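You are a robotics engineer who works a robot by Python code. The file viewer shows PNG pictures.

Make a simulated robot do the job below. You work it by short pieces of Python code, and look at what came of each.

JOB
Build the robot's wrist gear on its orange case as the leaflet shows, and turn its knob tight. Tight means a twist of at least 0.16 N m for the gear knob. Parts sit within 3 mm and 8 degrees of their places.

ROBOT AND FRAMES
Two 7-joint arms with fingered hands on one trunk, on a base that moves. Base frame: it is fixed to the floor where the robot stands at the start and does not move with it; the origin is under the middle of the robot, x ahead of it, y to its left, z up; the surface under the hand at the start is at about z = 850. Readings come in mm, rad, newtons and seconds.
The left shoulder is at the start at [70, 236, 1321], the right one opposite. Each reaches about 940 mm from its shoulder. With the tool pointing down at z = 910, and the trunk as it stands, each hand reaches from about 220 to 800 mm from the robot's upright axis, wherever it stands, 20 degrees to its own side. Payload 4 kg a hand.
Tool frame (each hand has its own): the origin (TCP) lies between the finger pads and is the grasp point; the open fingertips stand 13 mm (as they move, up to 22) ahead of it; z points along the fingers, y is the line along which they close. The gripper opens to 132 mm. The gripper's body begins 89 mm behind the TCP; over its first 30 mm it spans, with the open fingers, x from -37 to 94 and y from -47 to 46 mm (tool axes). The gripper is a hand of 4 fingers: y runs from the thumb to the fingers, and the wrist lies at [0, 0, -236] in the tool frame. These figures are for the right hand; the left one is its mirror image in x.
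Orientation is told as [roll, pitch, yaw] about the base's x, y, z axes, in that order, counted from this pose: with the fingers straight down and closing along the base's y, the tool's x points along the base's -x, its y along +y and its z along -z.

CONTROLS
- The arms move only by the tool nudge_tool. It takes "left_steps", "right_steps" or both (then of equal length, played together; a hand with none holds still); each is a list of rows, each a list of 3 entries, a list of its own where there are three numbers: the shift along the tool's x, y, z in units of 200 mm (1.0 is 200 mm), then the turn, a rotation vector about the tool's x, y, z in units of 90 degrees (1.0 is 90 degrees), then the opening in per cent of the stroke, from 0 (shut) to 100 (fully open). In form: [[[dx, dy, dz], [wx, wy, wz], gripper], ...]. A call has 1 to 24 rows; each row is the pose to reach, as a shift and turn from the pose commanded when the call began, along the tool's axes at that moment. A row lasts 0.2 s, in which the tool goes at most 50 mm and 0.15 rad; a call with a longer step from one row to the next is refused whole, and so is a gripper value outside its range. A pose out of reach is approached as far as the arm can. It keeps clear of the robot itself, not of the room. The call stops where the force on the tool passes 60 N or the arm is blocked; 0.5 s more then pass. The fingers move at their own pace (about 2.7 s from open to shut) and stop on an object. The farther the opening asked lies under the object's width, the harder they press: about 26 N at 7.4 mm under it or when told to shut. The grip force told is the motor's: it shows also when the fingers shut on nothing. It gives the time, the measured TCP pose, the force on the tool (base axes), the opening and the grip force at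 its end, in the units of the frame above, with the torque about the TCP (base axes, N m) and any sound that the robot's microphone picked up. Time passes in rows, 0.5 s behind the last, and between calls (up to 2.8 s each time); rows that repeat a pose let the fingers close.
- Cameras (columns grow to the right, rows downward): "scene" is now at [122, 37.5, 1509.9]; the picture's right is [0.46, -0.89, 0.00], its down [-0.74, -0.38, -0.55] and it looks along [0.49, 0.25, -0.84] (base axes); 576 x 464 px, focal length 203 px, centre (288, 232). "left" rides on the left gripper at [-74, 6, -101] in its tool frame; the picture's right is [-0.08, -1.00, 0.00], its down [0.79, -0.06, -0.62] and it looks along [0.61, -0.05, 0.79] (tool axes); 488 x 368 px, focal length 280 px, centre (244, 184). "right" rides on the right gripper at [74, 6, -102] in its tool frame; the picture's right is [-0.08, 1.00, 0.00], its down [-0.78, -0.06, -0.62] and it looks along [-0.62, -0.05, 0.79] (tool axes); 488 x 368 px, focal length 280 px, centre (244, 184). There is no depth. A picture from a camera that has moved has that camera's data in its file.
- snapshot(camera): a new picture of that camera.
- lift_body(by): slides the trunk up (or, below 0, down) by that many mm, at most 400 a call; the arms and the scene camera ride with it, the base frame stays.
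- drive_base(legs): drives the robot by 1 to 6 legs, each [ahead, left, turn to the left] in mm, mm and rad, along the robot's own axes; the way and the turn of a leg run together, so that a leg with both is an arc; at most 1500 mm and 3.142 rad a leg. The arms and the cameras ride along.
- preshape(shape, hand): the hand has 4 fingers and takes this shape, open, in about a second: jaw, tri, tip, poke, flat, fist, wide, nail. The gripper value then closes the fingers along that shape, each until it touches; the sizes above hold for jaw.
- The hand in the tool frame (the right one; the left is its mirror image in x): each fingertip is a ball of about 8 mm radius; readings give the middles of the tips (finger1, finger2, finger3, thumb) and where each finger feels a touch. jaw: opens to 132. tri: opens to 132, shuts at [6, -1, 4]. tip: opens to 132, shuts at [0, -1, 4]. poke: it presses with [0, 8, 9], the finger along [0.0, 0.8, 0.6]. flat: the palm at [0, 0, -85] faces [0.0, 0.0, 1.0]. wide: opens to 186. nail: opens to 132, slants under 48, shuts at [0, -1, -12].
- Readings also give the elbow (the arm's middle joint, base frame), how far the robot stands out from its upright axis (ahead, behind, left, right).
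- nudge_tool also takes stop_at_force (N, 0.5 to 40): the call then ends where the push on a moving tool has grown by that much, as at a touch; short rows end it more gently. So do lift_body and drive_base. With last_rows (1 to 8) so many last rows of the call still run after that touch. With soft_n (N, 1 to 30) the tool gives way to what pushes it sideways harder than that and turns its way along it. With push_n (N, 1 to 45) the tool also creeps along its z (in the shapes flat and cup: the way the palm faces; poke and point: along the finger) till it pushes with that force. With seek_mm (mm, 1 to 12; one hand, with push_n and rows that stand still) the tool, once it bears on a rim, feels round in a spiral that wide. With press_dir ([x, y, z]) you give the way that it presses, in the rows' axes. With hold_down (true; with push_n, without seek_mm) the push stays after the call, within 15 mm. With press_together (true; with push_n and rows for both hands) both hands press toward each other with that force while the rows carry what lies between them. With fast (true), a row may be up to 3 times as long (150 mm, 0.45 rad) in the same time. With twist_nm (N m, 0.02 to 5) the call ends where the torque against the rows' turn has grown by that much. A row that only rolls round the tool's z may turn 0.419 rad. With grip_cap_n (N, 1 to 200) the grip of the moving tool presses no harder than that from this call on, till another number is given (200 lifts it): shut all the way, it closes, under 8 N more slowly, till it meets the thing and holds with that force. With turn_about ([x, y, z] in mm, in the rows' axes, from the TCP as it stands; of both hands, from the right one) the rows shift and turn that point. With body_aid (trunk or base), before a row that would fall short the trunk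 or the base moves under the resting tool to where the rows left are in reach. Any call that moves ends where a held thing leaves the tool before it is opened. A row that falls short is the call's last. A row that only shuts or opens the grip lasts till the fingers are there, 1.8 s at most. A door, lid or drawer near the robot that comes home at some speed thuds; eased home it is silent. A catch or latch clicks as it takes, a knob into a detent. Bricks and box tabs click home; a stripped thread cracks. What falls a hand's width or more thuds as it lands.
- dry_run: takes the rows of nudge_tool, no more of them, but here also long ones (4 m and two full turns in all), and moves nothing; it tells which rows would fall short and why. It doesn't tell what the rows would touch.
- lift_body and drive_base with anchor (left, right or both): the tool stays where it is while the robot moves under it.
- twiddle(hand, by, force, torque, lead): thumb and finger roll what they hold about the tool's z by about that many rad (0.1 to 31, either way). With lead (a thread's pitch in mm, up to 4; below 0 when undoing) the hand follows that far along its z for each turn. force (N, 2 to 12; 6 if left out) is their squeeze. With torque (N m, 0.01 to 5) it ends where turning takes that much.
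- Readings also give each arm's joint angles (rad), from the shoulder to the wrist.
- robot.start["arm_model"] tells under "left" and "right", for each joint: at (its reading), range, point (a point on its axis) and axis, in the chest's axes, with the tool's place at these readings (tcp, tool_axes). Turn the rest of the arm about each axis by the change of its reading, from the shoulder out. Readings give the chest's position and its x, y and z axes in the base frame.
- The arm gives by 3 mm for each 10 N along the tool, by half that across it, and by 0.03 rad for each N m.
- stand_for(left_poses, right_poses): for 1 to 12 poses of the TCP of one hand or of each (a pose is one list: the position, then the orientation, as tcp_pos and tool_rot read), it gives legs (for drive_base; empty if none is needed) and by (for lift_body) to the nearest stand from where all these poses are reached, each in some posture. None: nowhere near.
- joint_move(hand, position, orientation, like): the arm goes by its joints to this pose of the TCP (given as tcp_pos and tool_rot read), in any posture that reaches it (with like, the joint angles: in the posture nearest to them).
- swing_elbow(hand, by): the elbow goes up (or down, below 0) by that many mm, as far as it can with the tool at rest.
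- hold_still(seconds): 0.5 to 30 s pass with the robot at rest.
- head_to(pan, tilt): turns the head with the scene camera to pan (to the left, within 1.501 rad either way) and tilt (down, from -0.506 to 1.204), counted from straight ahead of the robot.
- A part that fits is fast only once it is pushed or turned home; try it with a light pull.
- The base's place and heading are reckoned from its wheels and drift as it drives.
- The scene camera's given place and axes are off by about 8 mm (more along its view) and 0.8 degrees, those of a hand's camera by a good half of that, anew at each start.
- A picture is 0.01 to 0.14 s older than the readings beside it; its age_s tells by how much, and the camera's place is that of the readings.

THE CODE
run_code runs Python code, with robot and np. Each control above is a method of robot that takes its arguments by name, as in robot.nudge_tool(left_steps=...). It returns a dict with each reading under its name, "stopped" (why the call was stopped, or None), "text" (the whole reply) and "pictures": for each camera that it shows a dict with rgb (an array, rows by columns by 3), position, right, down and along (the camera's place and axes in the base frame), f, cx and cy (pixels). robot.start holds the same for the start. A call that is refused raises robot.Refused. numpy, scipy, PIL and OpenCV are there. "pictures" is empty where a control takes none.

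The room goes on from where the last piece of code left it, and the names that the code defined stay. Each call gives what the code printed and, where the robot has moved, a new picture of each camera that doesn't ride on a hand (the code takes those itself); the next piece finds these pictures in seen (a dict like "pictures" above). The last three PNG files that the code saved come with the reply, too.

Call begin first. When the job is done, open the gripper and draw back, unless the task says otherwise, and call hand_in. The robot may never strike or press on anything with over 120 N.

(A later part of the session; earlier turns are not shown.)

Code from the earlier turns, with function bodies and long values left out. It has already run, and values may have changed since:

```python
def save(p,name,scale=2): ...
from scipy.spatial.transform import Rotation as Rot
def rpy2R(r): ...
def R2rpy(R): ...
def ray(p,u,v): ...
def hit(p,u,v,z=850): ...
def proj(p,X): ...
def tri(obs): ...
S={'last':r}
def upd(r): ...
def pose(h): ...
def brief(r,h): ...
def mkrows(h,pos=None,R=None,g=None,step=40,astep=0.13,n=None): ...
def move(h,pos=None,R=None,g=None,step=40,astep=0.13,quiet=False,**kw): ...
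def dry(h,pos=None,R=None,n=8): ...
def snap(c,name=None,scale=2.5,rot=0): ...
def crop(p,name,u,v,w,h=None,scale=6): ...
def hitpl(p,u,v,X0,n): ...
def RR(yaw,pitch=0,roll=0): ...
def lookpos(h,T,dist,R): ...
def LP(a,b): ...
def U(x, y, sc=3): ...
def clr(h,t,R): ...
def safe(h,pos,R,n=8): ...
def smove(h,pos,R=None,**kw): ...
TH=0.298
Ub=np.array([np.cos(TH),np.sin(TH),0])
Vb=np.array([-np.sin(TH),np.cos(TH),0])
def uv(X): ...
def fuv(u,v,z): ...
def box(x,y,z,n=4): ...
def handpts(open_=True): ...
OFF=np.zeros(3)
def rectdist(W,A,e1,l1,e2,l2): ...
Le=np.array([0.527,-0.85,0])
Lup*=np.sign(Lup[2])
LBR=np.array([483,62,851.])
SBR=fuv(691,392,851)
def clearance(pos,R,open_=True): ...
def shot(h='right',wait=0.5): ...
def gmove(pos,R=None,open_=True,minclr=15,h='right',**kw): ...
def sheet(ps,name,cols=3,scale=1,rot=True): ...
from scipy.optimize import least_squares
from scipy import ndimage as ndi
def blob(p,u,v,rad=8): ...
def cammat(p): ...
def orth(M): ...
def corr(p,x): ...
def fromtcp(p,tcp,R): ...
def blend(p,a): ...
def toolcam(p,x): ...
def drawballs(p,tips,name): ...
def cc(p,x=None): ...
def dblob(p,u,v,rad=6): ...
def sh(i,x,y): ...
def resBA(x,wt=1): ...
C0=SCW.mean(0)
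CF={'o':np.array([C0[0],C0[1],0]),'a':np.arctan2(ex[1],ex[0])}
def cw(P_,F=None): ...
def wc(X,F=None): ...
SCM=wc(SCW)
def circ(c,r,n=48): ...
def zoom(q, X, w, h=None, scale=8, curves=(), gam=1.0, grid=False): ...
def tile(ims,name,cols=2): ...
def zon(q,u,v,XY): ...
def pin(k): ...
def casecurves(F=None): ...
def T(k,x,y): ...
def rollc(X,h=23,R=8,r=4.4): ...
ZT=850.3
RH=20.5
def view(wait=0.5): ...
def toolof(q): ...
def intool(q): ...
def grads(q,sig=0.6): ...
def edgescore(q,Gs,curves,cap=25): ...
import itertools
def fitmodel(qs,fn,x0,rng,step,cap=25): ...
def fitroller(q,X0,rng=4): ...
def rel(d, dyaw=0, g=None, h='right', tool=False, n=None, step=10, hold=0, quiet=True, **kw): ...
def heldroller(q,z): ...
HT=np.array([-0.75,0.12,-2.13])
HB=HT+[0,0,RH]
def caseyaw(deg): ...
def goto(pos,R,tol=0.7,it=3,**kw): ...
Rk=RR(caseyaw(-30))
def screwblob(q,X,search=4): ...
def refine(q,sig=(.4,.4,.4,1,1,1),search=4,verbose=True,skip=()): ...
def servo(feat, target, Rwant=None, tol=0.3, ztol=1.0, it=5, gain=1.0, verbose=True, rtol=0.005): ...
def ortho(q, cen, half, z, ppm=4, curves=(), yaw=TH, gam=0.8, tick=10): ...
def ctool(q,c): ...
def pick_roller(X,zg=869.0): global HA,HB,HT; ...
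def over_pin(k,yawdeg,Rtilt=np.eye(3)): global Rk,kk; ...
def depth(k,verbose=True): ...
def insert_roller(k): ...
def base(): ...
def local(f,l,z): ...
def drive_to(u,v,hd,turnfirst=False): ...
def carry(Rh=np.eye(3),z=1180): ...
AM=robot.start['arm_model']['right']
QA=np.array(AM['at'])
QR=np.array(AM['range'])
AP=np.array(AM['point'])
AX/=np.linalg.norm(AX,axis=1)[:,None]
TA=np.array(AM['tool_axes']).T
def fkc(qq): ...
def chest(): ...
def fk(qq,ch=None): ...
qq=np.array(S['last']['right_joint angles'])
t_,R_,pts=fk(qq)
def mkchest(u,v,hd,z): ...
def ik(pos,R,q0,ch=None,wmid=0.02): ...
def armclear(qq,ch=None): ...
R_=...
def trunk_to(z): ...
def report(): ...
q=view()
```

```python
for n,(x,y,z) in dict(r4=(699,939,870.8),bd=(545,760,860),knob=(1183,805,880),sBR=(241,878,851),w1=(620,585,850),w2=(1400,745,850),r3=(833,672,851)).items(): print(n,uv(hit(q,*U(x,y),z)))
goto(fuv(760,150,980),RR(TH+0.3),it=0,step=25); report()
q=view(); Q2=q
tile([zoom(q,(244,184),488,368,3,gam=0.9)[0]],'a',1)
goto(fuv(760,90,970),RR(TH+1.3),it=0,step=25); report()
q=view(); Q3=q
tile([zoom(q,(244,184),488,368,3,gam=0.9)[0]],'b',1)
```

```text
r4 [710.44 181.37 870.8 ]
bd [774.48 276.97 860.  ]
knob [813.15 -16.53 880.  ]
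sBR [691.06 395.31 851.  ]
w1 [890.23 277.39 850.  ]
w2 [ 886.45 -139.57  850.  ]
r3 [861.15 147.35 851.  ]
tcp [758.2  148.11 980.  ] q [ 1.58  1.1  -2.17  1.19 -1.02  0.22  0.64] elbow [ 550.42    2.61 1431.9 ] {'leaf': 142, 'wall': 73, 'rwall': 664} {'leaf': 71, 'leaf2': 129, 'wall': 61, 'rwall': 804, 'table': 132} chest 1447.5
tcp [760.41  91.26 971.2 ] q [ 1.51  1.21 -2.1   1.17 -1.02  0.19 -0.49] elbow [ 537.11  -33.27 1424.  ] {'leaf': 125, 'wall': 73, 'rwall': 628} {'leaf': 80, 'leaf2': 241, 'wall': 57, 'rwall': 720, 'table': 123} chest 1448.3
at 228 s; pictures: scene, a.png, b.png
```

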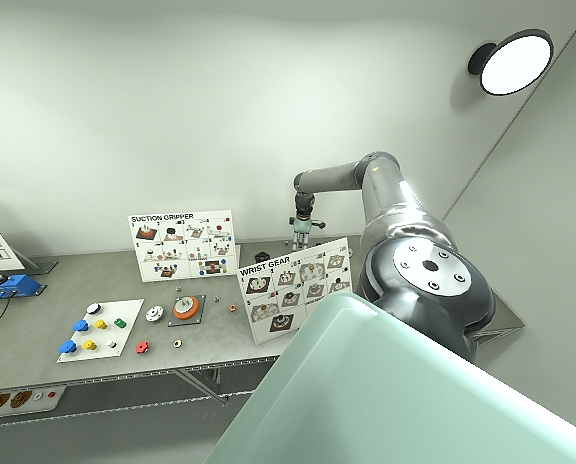

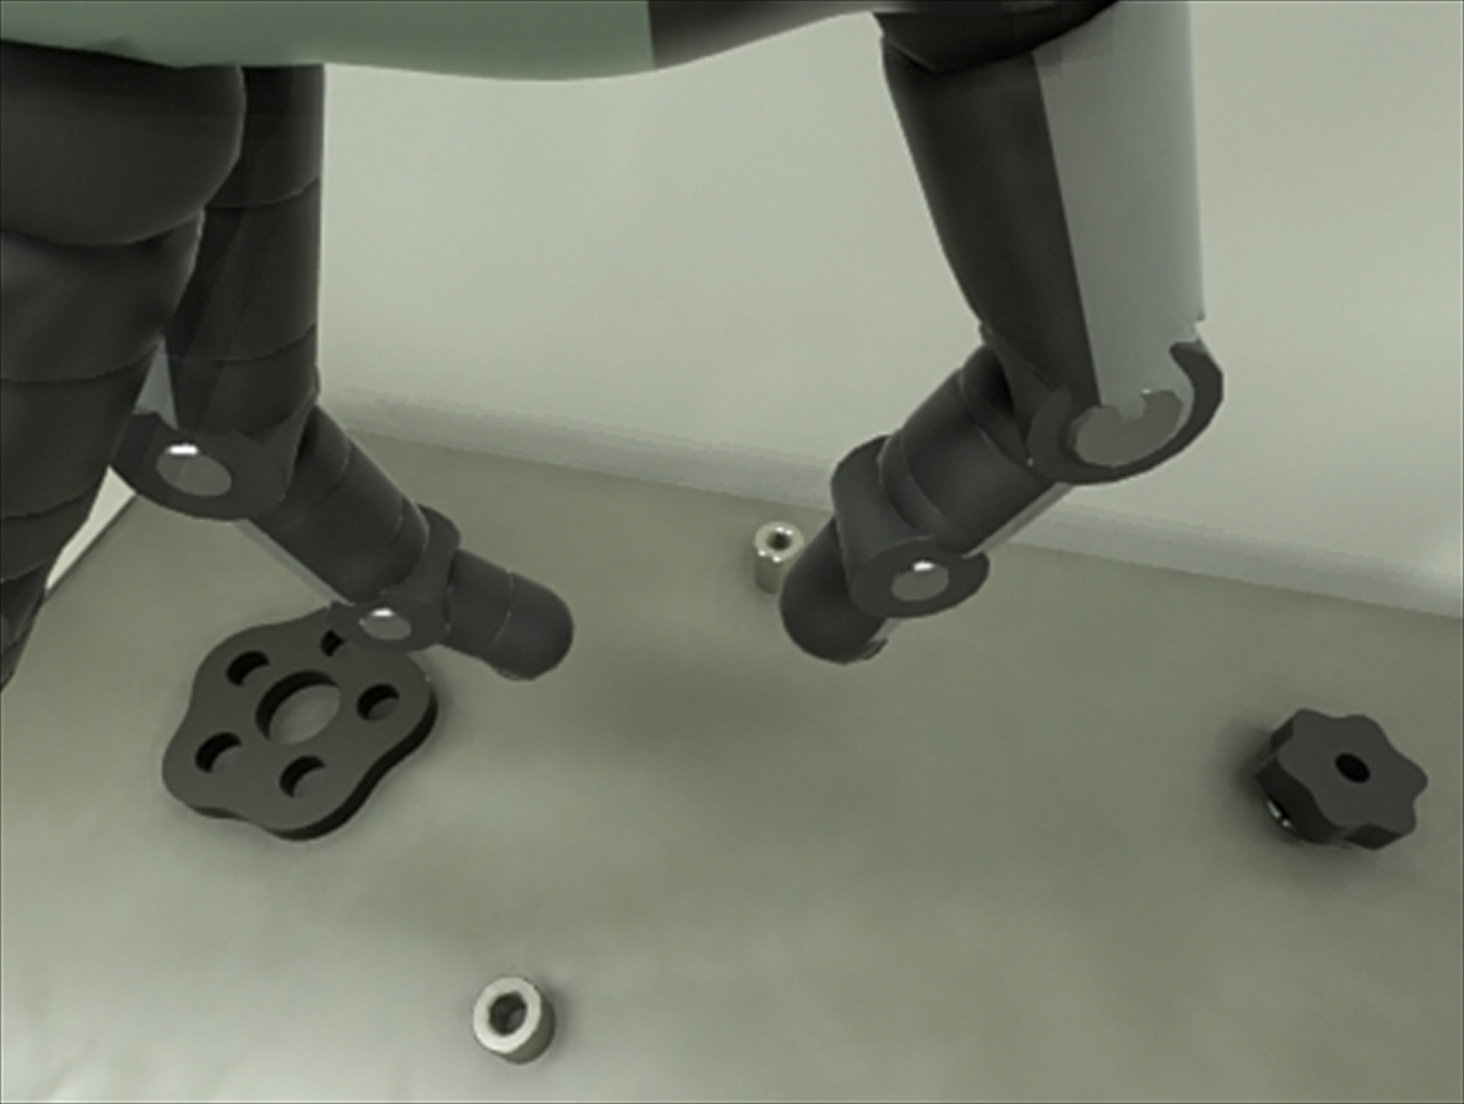

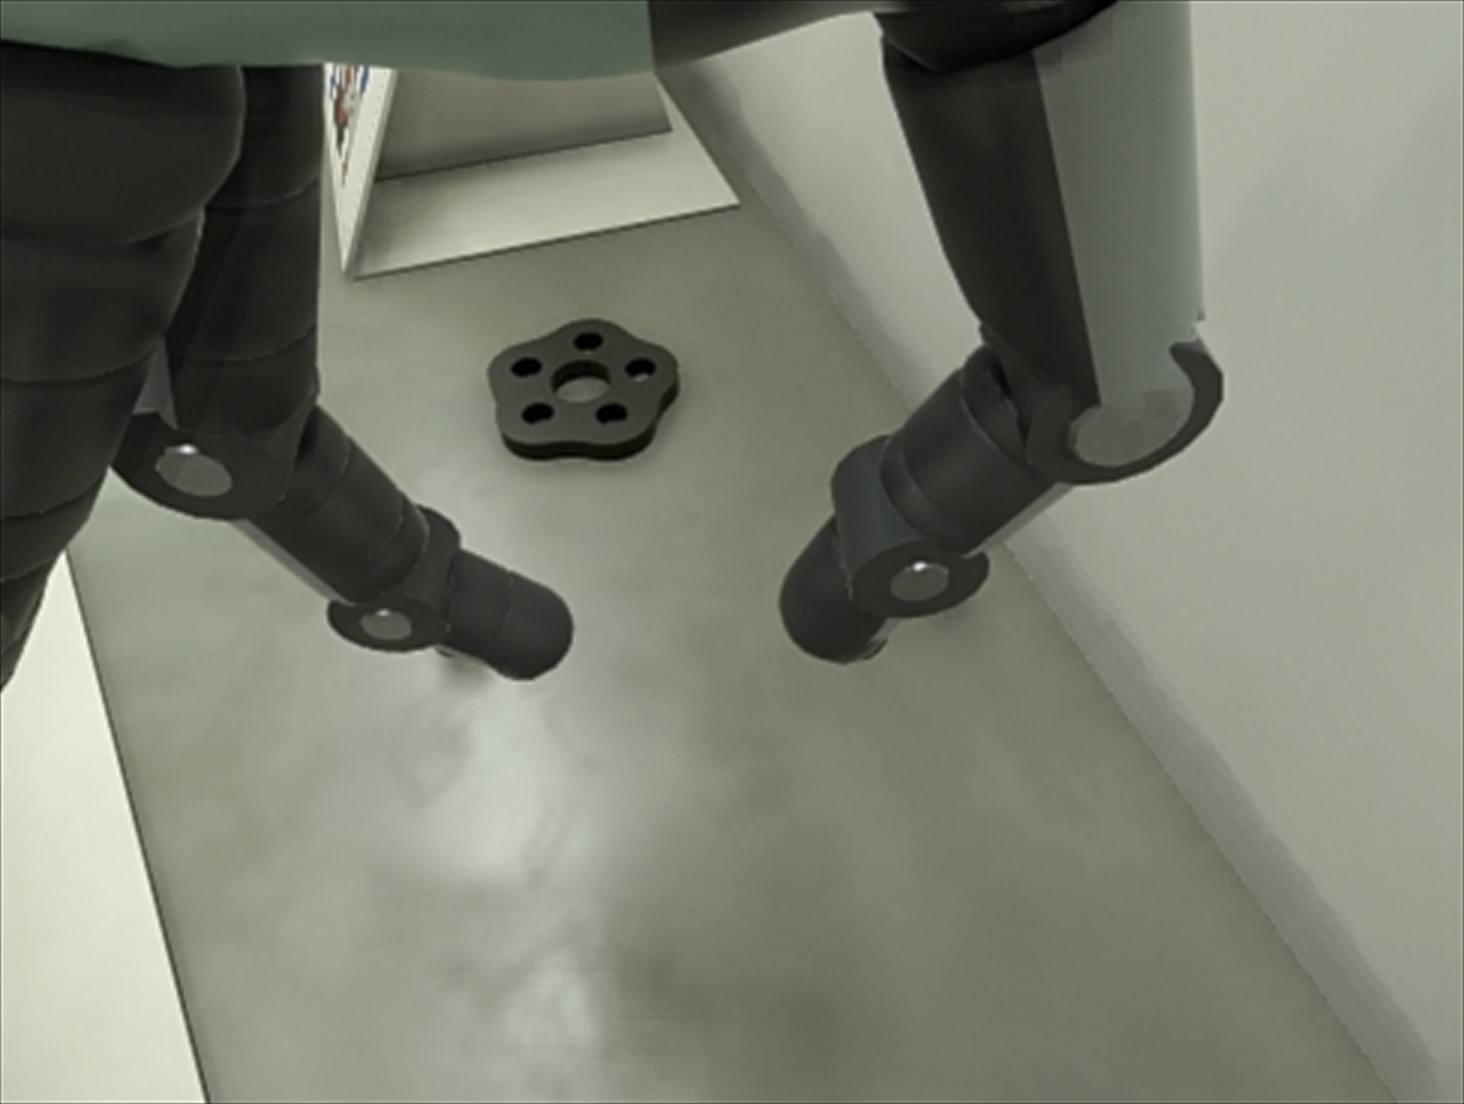

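```python
R3,s_=fitroller(Q2,hit(Q2,*U(778,540),ZT+RH)); R4,s2_=fitroller(Q2,hit(Q2,*U(508,1013),ZT+RH)); print(uv(R3),s_,uv(R4),s2_)
for qq_,L in [(Q2,[(500,457),(1450,617)]),(Q3,[(1398,1102),(900,398),(205,1098),(66,550)])]:
    print([uv(hit(qq_,*U(*xy),850.3)) for xy in L])
ps=snap('scene'); t0,Rt=pose('right')
cv=[t0+np.array(c)@Rt.T for c in ([[-62,0,-90],[-62,0,-160],[62,0,-160],[62,0,-90],[-62,0,-90]],[[-40,0,-138],[40,0,-138]],[[0,0,0],[0,0,-236]])]
im,_=zoom(ps,t0+[0,0,110],70,80,14,cv); tile([im[::-1,::-1]],'a',1)
```

```text
[859.81 147.13 870.8 ] 20.365803580238303 [709.27 181.75 870.8 ] 22.02006162313432
[array([893.9 , 265.21, 850.3 ]), array([893.38, -77.32, 850.3 ])]
[array([894.37, -15.72, 850.3 ]), array([893.83, 237.69, 850.3 ]), array([636.19,  76.19, 850.3 ]), array([585.51, 264.12, 850.3 ])]
at 228 s; pictures: a.png
```

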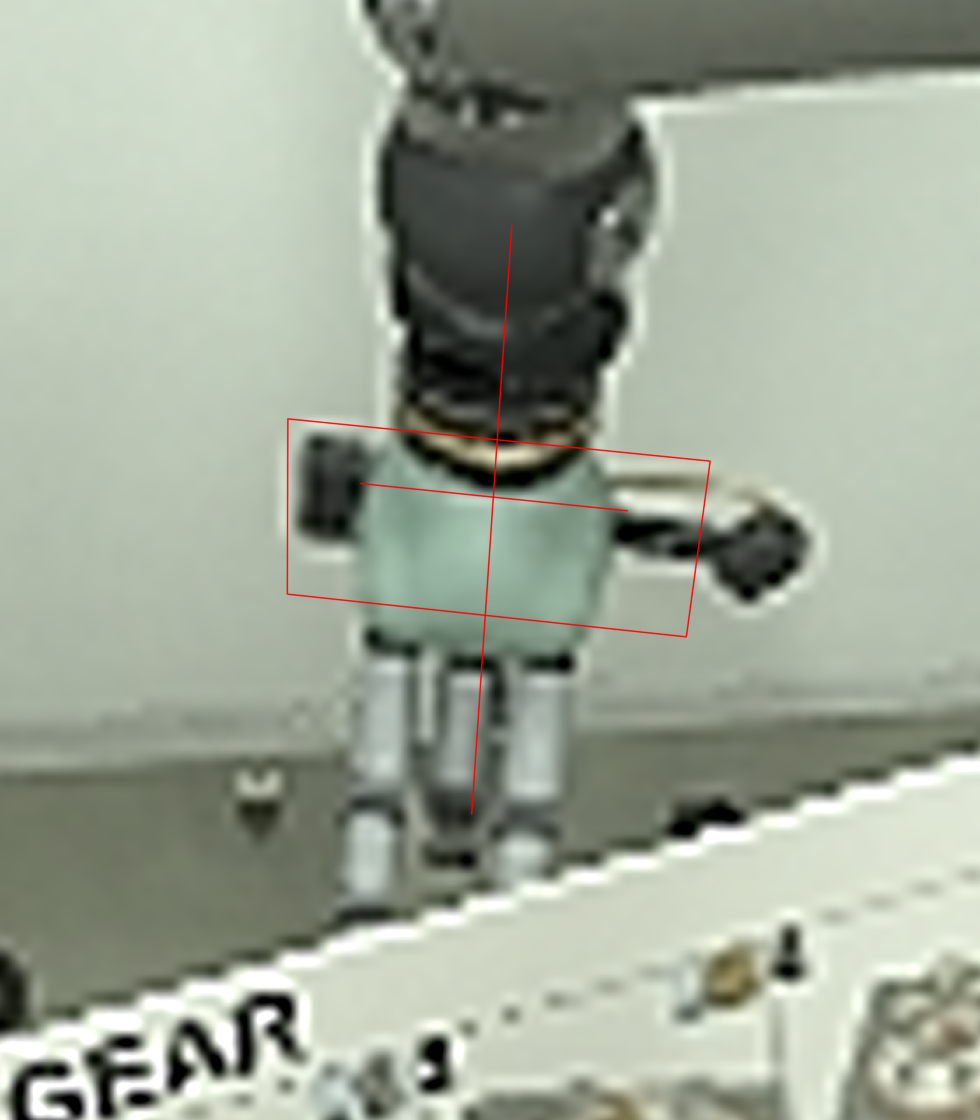

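```python
def capsule(a,b,r,n=3):
    D=np.array([[1,0,0],[-1,0,0],[0,1,0],[0,-1,0],[0,0,1],[0,0,-1],[.7,0,.7],[-.7,0,.7],[0,.7,.7],[0,-.7,.7],[-.7,.7,0],[-.7,-.7,0],[.7,.7,0],[.7,-.7,0]])*r
    return np.vstack([c+D for c in np.linspace(a,b,n)])
def handpts(open_=True,w=34):
    if open_: w=132
    y=w/2
    Pn=[box((-40,40),(-47,47),(-170,-85)),box((50,96),(-15,22),(-135,-88),3),box((-42,42),(-42,42),(-290,-170)),box((-59,-40),(-18,18),(-152,-116),2)]
    Pn+=[capsule((0,y+8,5),(0,min(y+22,80),-12),9),capsule((0,min(y+22,80),-12),(0,40+w*.25,-45),11),capsule((0,-y-9,3.6),(0,max(-y-18,-80),-16),10),capsule((0,max(-y-18,-80),-16),(0,-43-w*.22,-45),13)]
    for x in (-23,23): Pn+=[capsule((x,101,-10),(x,36,-90),10,5),capsule((x,86,1),(x,72,-45),9)]
    return np.vstack(Pn)
def clearance(pos,R,open_=True):
    W=np.array(pos)+handpts(open_)@R.T-OFF
    d=dict(leaf=rectdist(W,LBR,-Le,425,Lup,305),leaf2=rectdist(W,SBR,Vb,440,Ub*0.53+np.array([0,0,0.85]),305),wall=893-(W@Ub).max(),rwall=(W@Vb).min()+725,table=W[:,2].min()-850)
    return {k:round(float(v)) for k,v in d.items()}
Rg=RR(TH+0.3,-0.3); tg=np.array([R3[0],R3[1],865.3])-Rg@[0,0,4]; print(clearance(tg,Rg,False))
goto(fuv(780,147,1010),RR(TH+0.3,-0.15),it=0,step=25)
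trunk_to(1385); report()
goto(tg+fuv(-25,0,65),Rg,it=0,step=20); report()
print(safe('right',tg,Rg))
q=view(); X,s_=fitroller(q,R3); print(uv(X),s_)
tile([zoom(q,(244,184),488,368,2.5,rollc(X,RH),gam=0.9)[0]],'a',1)
```

```text
{'leaf': 138, 'leaf2': 169, 'wall': 8, 'rwall': 794, 'table': 3}
tcp [779.45 144.73 949.2 ] q [ 1.52  1.24 -1.92  1.31 -1.05  0.01  0.58] elbow [ 537.93  -41.15 1370.  ] {'leaf': 114, 'wall': 83, 'rwall': 620} {'leaf': 81, 'leaf2': 135, 'wall': 69, 'rwall': 805, 'table': 85} chest 1383.2
tcp [834.77 146.04 932.4 ] q [ 1.44  1.22 -1.92  1.2  -0.85 -0.02  0.52] elbow [ 539.13  -33.15 1353.7 ] {'leaf': 121, 'wall': 62, 'rwall': 628} {'leaf': 131, 'leaf2': 146, 'wall': 32, 'rwall': 793, 'table': 66} chest 1383.2
True
[860.55 146.39 870.8 ] 20.444828242243272
at 233 s; pictures: scene, a.png
```

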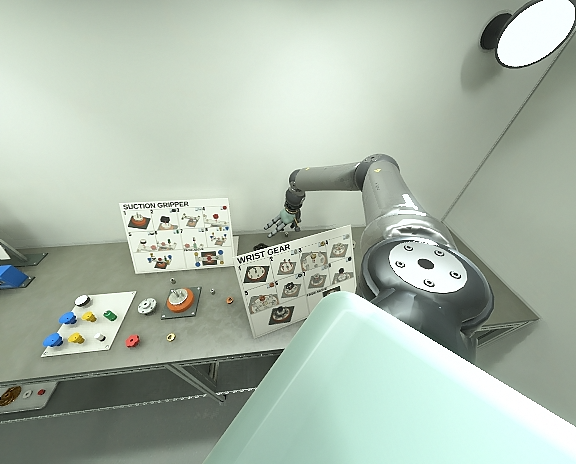

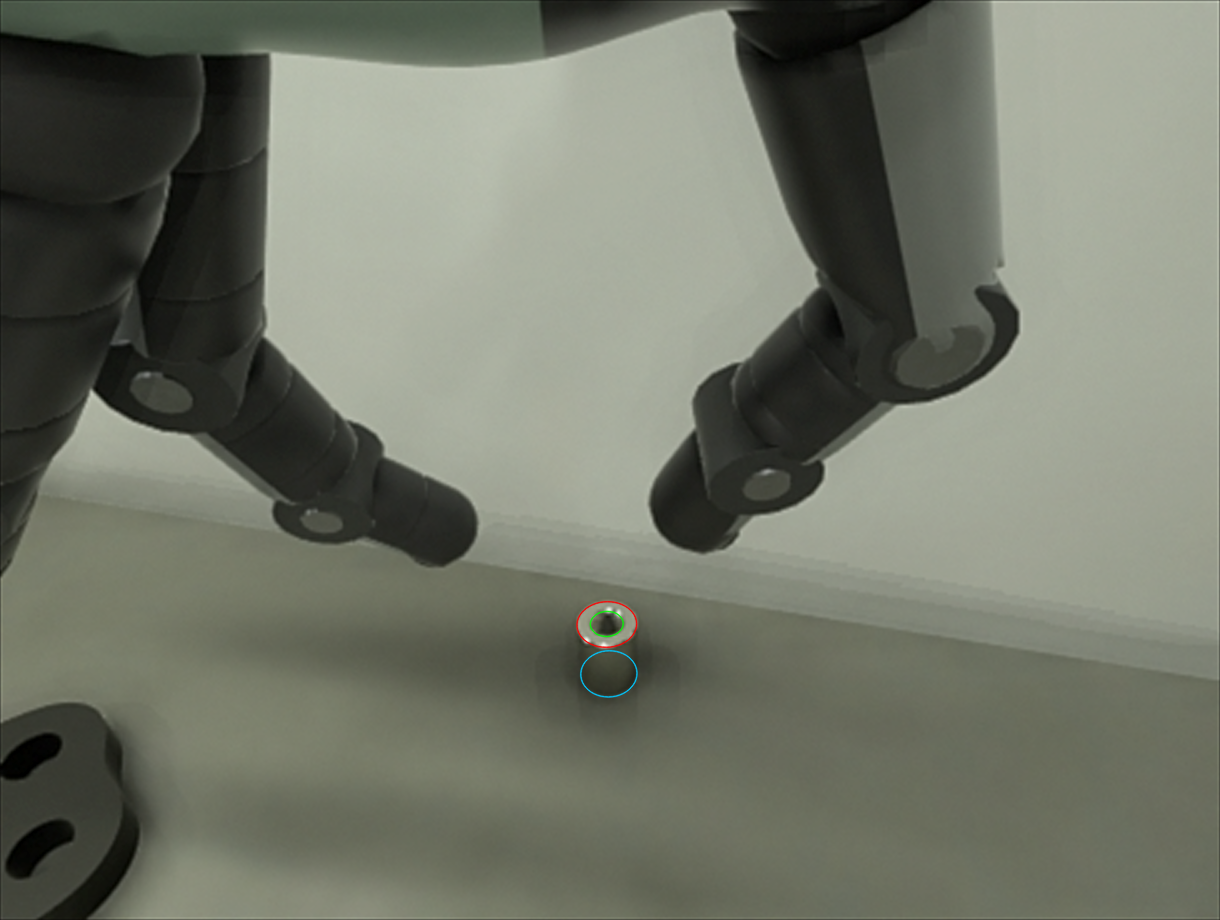

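```python
Rg=RR(TH+0.25,-0.3); print(clearance(tg,Rg,False))
def fitroller(q,X0,rng=4):
    x,s_=fitmodel(q,lambda x,q:[circ([x[0],x[1],X0[2]],8.05),circ([x[0],x[1],X0[2]],4.45)],X0[:2],[rng,rng],[0.7,0.7])
    return np.array([x[0],x[1],X0[2]]),s_
def pick_roller(X,zg=869.0):
    global HT,HB,HA
    X=np.array(X,float)
    rel([0,0,0],g=24)
    q=view(); X,s_=fitroller(q,X); t0,Rt=q['tool']; assert s_>10,('score',s_)
    grip=np.array([0,0,4.0])
    e_=np.array([X[0],X[1],895-4])-(t0+Rt@grip); r=rel(e_,step=8,stop_at_force=6); assert not r['stopped']
    q=view(); X,s_=fitroller(q,X); t0,Rt=q['tool']; assert s_>10,('score',s_)
    e_=np.array([X[0],X[1],zg-4])-(t0+Rt@grip); r=rel(e_,step=5,stop_at_force=5); assert not r['stopped']
    for i in range(4):
        q=view(); X,s_=fitroller(q,X); t0,Rt=q['tool']; assert s_>10,('score',s_)
        e_=np.array([X[0],X[1],zg-4])-(t0+Rt@grip); et=Rt.T@e_; print('  centre err (tool)',et)
        if abs(et[0])<0.7 and abs(et[1])<1.2 and abs(et[2])<1.5: break
        if i<3: rel(e_*0.7)
    q0=q; XT0=Rt.T@(X-t0); HA=Rt.T@np.array([0,0,-1.])
    r=rel([0,0,0],g=0,grip_cap_n=14,hold=6); print('w',r['right_width'],'gf',r['right_gripper_force'],'F',r['right_contact_force'])
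    r=rel([0,0,22],step=8)
    q=view(); qt=intool(q); Rh=Rot.align_vectors([HA],[[0,0,1]])[0].as_matrix()
    side=np.array([0,1.,0])
    fn=lambda x,q:[XT0+side*x[0]+HA*x[1]+circ([0,0,0],r_)@Rh.T for r_ in (8.05,4.45)]
    x,s_=fitmodel(qt,fn,[0,-0.8],[2.8,2.8],[.7,.7]); HT=XT0+side*x[0]+HA*x[1]; HB=HT+HA*RH; print('before',XT0,'held',HT,s_,q['tips'])
    cv=fn(x,0)+[(HB+circ([0,0,0],8)@Rh.T,2)]
    tile([zoom(intool(q0),[0,0,6],90,70,8,[XT0+circ([0,0,0],8)@Rh.T,(XT0+HA*RH+circ([0,0,0],8)@Rh.T,2)],gam=0.7)[0],zoom(qt,[0,0,6],90,70,8,cv,gam=0.7)[0]],'a',2)
goto(tg+fuv(-15,0,50),Rg,it=1,step=20)
pick_roller(X,869.8)
```

```text
{'leaf': 139, 'leaf2': 168, 'wall': 8, 'rwall': 800, 'table': 3}
  centre err (tool) [ 0.13 -0.88 -0.79]
w 13.1 gf 14.3 F [0.2, -1.0, -0.2]
before [-1.34 -0.87 -1.57] held [-1.56 -1.52 -2.28] 17.29163649120551 [[23.5, 78.1, 3.5], [-0.7, 10.8, 3.9], [-23.5, 88.4, -0.3], [0.6, -15.3, 3.6]]
at 243 s; pictures: scene, a.png
```

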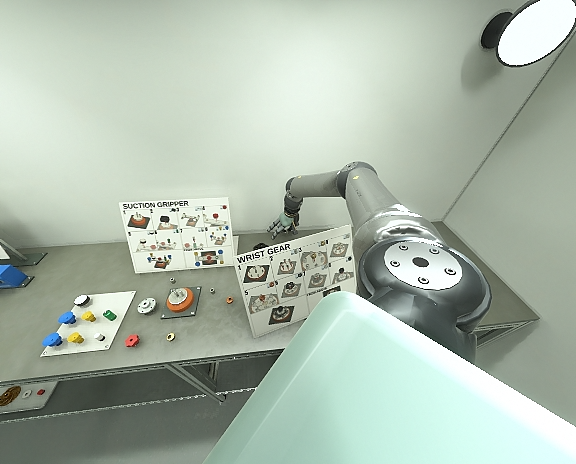

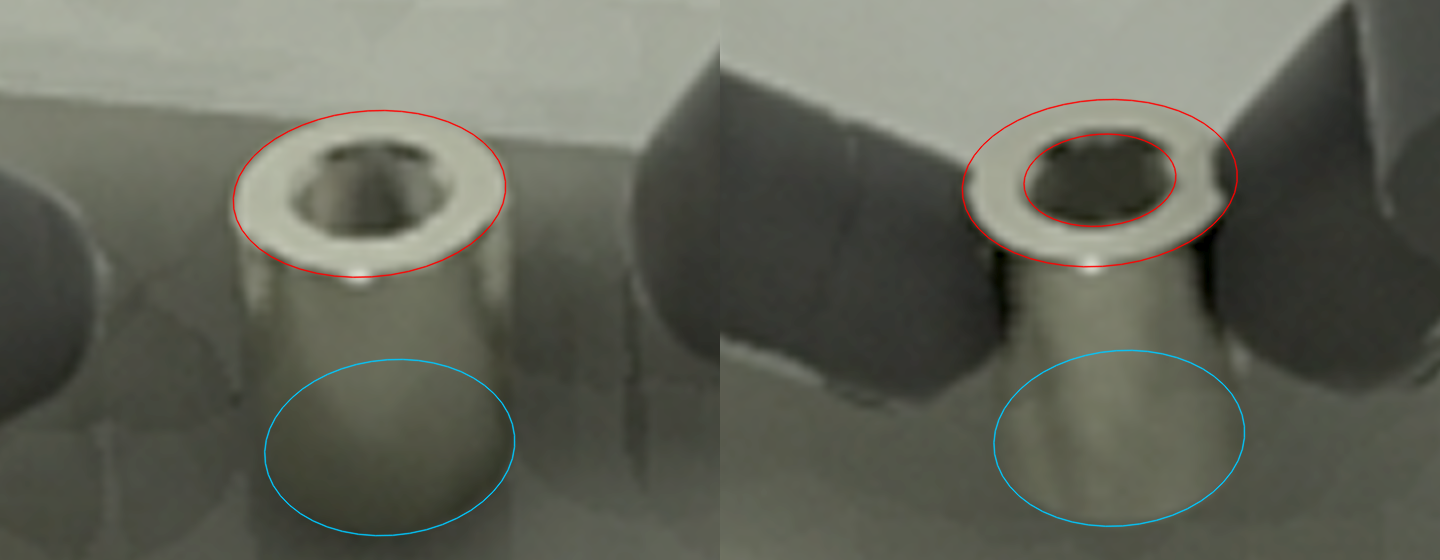

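```python
def held_R(yaw): return RR(yaw)@Rot.align_vectors([[0,0,1]],[HA])[0].as_matrix()
def locate_case(q,search=14):
    # new case frame from one picture; z kept
    g=q['rgb'].astype(float).mean(2)
    def sc(x):
        F={'o':CF['o']+[x[0],x[1],0],'a':CF['a']+x[2]}; s=0
        for j in range(4):
            X=cw(SCM[j],F); i_=proj(q,circ(X,2.8,12))-.5; o_=proj(q,circ(X,6.3,12))-.5
            s+=min(60,np.median(ndi.map_coordinates(g,[i_[:,1],i_[:,0]],order=1))-np.percentile(ndi.map_coordinates(g,[o_[:,1],o_[:,0]],order=1),75))
        return s
    best=max(itertools.product(np.arange(-search,search+1,2.),np.arange(-search,search+1,2.),[-.03,-.015,0,.015,.03]),key=sc)
    F={'o':CF['o']+[best[0],best[1],0],'a':CF['a']+best[2]}
    ob=[]
    for j in range(4):
        X=cw(SCM[j],F); u,v=proj(q,X); rad=int(np.ceil(np.abs(proj(q,circ(X,4.3))-[u,v]).max()))+3
        b=blob(q,u,v,rad)
        if b and np.hypot(b[0]-u,b[1]-v)<3.5: ob.append((j,b))
    f=lambda x:np.r_[np.concatenate([proj(q,cw(SCM[j],{'o':np.array([x[0],x[1],x[3]]),'a':x[2]}))-b for j,b in ob])/0.15,x[3]/0.3]
    so=least_squares(f,[F['o'][0],F['o'][1],F['a'],0],loss='soft_l1',f_scale=2)
    print('case: n',len(ob),'score',round(sc(best)),'shift',so.x[:2]-CF['o'][:2],'turn',round(so.x[2]-CF['a'],4),'dz',so.x[3].round(2),'res',(np.abs(so.fun[:-1]).max()*.15).round(2))
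    assert len(ob)>=3 and np.abs(so.fun[:-1]).max()*.15<1.0
    CF['o']=np.array([so.x[0],so.x[1],0]); CF['a']=so.x[2]
    global OFF
    OFF=CF['o']-np.array([C0[0],C0[1],0])
def from_behind():
    p0,R_=pose('right'); u0,v0,z0=uv(p0)
    goto(fuv(min(u0-25,800),v0,max(z0,940)),R_,it=0,step=20,minclr=5)
    goto(fuv(760,np.clip(v0,60,230),1000),held_R(TH+0.4),it=0,step=25)
    trunk_to(1450)
    goto(fuv(700,170,1185),held_R(TH+0.5),it=0,step=30)
    goto(fuv(540,240,1220),held_R(TH+0.7),it=0)
def home():
    a=S['last']['robot x, y, heading'][2]
    goto(local(390,-270,S['last']['chest position'][2]-170 if S['last']['chest position'][2]>1400 else 1180),held_R(a),it=0)
    drive_to(0,0,0,turnfirst=True)
    trunk_to(1325)
    upd(robot.head_to(pan=-0.3,tilt=0.8))
    goto(cw([0,-5,1010]),held_R(caseyaw(0)) if abs(HA[0])<0.1 else RR(caseyaw(0)),it=0)
    q=view(); 
    try: locate_case(q)
    finally: tile([zoom(q,(244,184),488,368,2.5,casecurves(),gam=0.9)[0]],'b',1)
    return q
from_behind(); report()
q=home(); report()
```

```text
tcp [ 540.21  244.88 1219.3 ] q [ 2.55  1.35 -2.37  2.43 -1.4  -0.01  1.11] elbow [ 500.62  -99.26 1521.3 ] {'leaf': 292, 'wall': 330, 'rwall': 564} {'leaf': 97, 'leaf2': 338, 'wall': 312, 'rwall': 857, 'table': 353} chest 1451.9
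right hand would fall short: row 5, 6, 7, 8 (row 5: joint 4, 5 at its end (1 is at the shoulder); short by 14.0 mm and 0.017 rad; the last pose is in reach with the trunk moved by -100.0 mm; with body_aid the robot looks for a place from which the rows are in reach)
right fingertips at the last pose, as now bent (base frame): [[277.0, 424.0, 1275.0], [346.0, 414.0, 1280.0], [288.0, 467.0, 1292.0], [369.0, 400.0, 1282.0]]
Traceback (most recent call last):
  File "code52", line 35, in home
    goto(local(390,-270,S['last']['chest position'][2]-170 if S['last']['chest position'][2]>1400 else 1180),held_R(a),it=0)
    ~~~~^^^^^^^^^^^^^^^^^^^^^^^^^^^^^^^^^^^^^^^^^^^^^^^^^^^^^^^^^^^^^^^^^^^^^^^^^^^^^^^^^^^^^^^^^^^^^^^^^^^^^^^^^^^^^^^^^^^^
  File "code34", line 6, in goto
    r=gmove(pos,R,open_=False,quiet=True,**kw)
  File "code20", line 14, in gmove
    return smove(h,pos,R,**kw)
  File "code9", line 13, in smove
    if not safe(h,pos,R): raise Exception('not in reach')
                          ^^^^^^^^^^^^^^^^^^^^^^^^^^^^^^^
Exception: not in reach
at 251 s; pictures: scene
```

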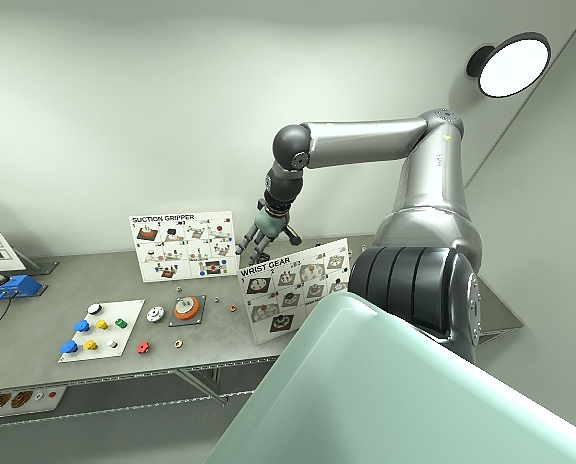

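```python
def home():
    a=S['last']['robot x, y, heading'][2]
    goto(local(440,-290,1230 if S['last']['chest position'][2]>1400 else 1180),RR(a),it=0)
    drive_to(0,0,0,turnfirst=True)
    trunk_to(1325)
    upd(robot.head_to(pan=-0.3,tilt=0.8))
    goto(cw([0,-25,1010]),RR(caseyaw(0)),it=0)
    q=view(); 
    try: locate_case(q)
    finally: tile([zoom(q,(244,184),488,368,2.5,casecurves(),gam=0.9)[0]],'b',1)
    return q
q=home(); report()
```

```text
base [6.64 2.56 0.01] None
case: n 4 score 238 shift [-0.62 -0.96] turn -0.0042 dz -0.06 res 0.41
tcp [ 476.58 -264.38 1011.  ] q [ 2.08  0.84 -2.26  2.05 -1.16  0.16  1.14] elbow [ 306.95 -474.02 1427.  ] {'leaf': 255, 'wall': 359, 'rwall': 191} {'leaf': 114, 'leaf2': 600, 'wall': 357, 'rwall': 398, 'table': 147} chest 1325.4
at 262 s; pictures: scene, b.png
```

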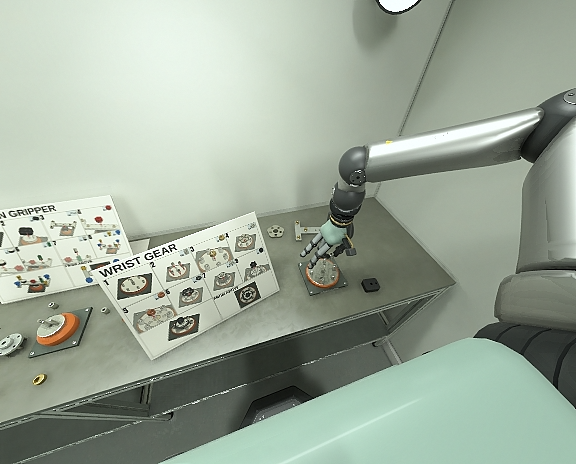

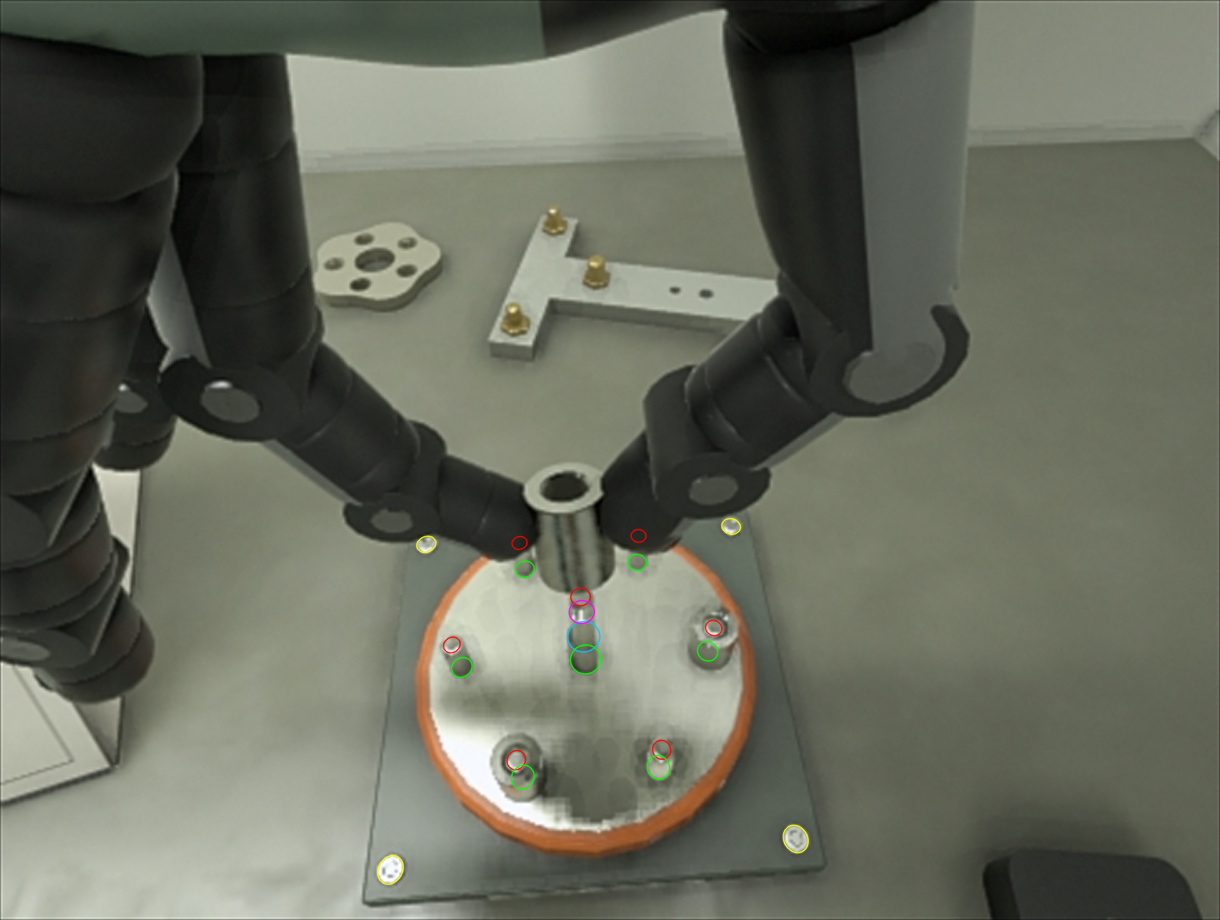

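```python
def show_held(q,name='b'):
    Rh=Rot.align_vectors([HA],[[0,0,1]])[0].as_matrix()
    cv=[HT+circ([0,0,0],r_)@Rh.T for r_ in (8.05,4.45)]+[(HB+circ([0,0,0],8.05)@Rh.T,2)]
    tile([zoom(intool(q),[0,0,8],80,80,10,cv,gam=0.8)[0]],name,1)
show_held(q)
q=over_pin(5,30)
```

```text
err [-0.26 -2.18 -6.23] w [0. 0. 0.] n 4
  err [-0.78 -0.21 -2.82] w [0. 0. 0.] n 4
  err [-0.62  0.38 -1.18] w [0. 0. 0.] n 4
  err [-0.38 -0.08 -0.41] w [0. 0. 0.] n 4
tilt [-0.75 -1.86 -3.37]
at 269 s; pictures: scene, b.png, a.png
```

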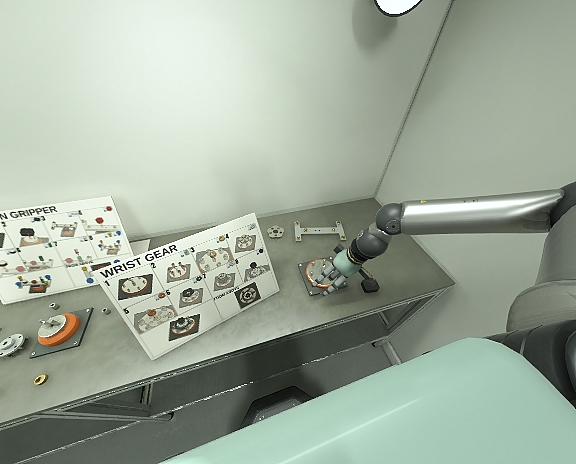

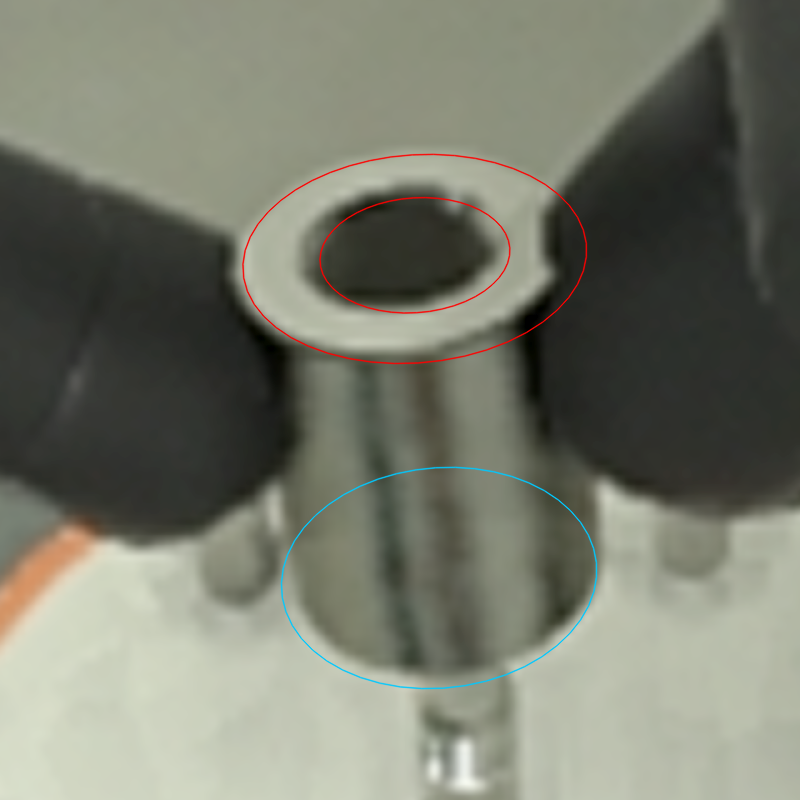

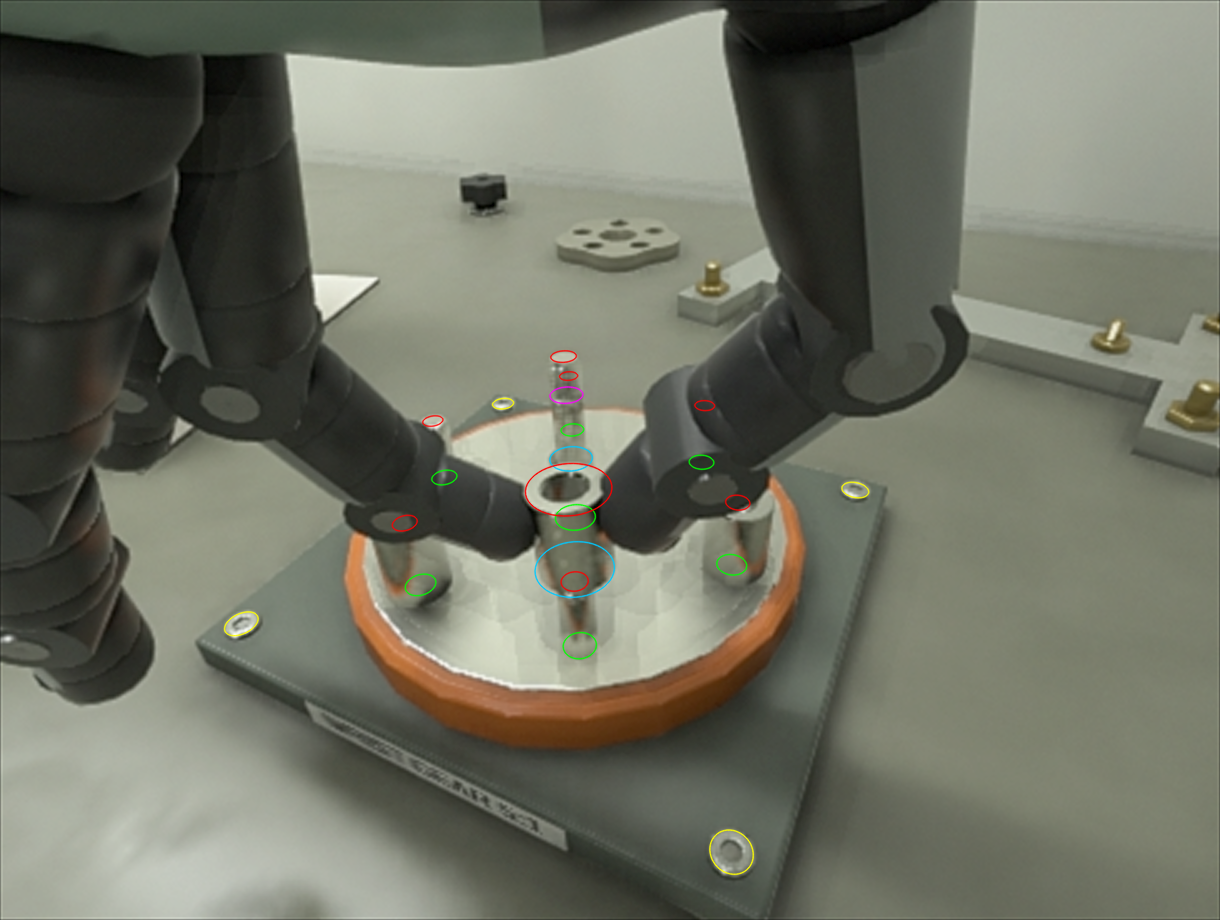

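```python
def refit_held(q,name='b',free_y=False):
    global HT,HB,HA
    qt=intool(q); G0=HT+HA*6.0; A0=HA.copy()
    def model(x):
        A=Rot.from_rotvec([x[2]/20,(x[3]/20 if free_y else 0),0]).apply(A0); Tp=G0+np.array([0,x[0],0])+A*(x[1]-6.0); return Tp,A
    def fn(x,q=None):
        Tp,A=model(x); Rh=Rot.align_vectors([A],[[0,0,1]])[0].as_matrix(); c=circ([0,0,0],1)
        near=np.vstack([c[39:48],c[0:10]]); far=c[15:34]
        return [Tp+4.55*c@Rh.T,Tp+8.05*near@Rh.T,Tp+8.05*far@Rh.T,Tp+A*RH+7.9*np.vstack([c[37:48],c[0:12]])@Rh.T]
    x,s_=fitmodel(qt,fn,[0,0,0,0] if free_y else [0,0,0],[1.5,1.5,1.5,1.5][:3+free_y],[.5,.5,.5,.5][:3+free_y])
    HT,HA=model(x); HB=HT+HA*RH; print('refit',x,round(s_,1),'HT',HT,'HB',HB,'HA',HA)
    tile([zoom(qt,[0,0,8],80,80,10,fn(x),gam=0.8)[0]],name,1)
refit_held(q)
```

```text
refit [ 0.34 -0.44  1.18] 19.6 HT [-1.69 -0.82 -2.69] HB [ 4.34 -1.99 16.87] HA [ 0.29 -0.06  0.95]
at 269 s; pictures: b.png
```

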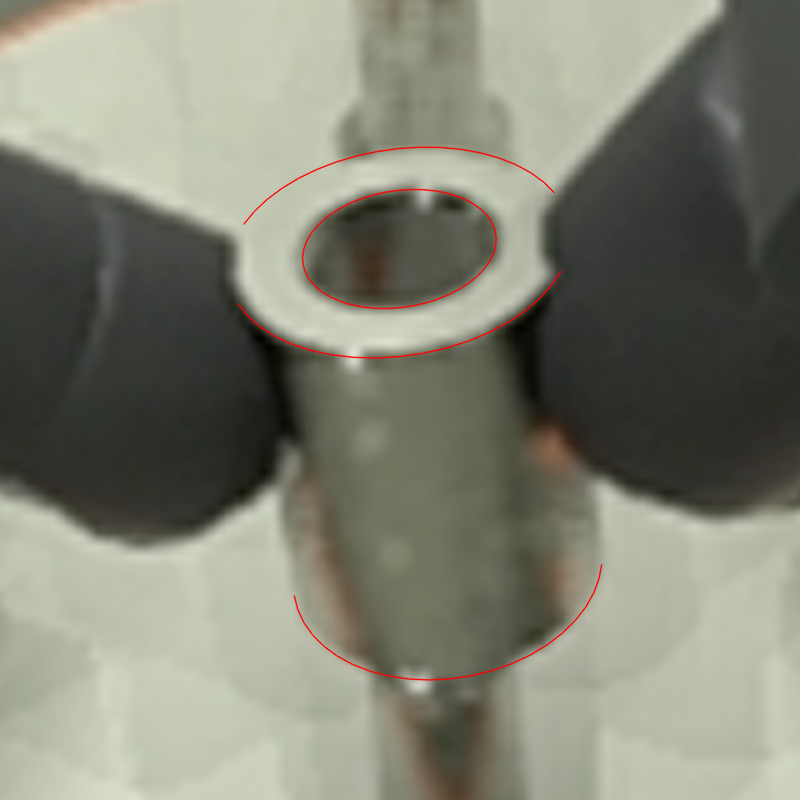

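```python
HA=HA+[0,0.008,0]; HA/=np.linalg.norm(HA); HB=HT+HA*RH
def realign(k,yawdeg):
    global Rk
    Rk=held_R(caseyaw(yawdeg))
    rel([0,0,4])
    goto(cw(pin(k))+[0,0,7]-Rk@HB,Rk,it=1)
    q,e_=servo(HB,cw(pin(k))+[0,0,3],None,tol=0.45,gain=0.75,it=6,ztol=1.5)
    print('tilt',Rot.from_matrix(Rk@q['tool'][1].T).as_rotvec()*1000); return q
q=realign(5,30)
insert_roller(5)
```

```text
err [-1.38 -1.36 -4.15] w [0. 0. 0.] n 4
  err [-0.3   0.47 -0.42] w [0. 0. 0.] n 4
  err [-0.25  0.44 -0.47] w [0. 0. 0.] n 4
  err [ 0.85  0.1  -0.86] w [0. 0. 0.] n 4
  err [ 0.05 -0.38 -0.07] w [0. 0. 0.] n 4
tilt [ 0.04 -3.88 -4.77]
bottom vs pin top [ 0.41  0.74 -7.27] F [-2.04, 1.13, 0.42]
  F [-2.58, 0.35, 0.84]
bottom vs pin top [  0.11   0.52 -17.46] F [-2.34, -0.07, 0.59]
  F [-3.07, -0.23, 3.77]
bottom vs pin top [  0.28   0.36 -19.47] F [-3.33, -0.98, 5.78]
screws [0, 1, 3] res 0.165 shift [-0.02  1.04 -0.46]
[0.62 0.72 0.6 ] 15.819488025753156
at 288 s; pictures: scene, a.png
```

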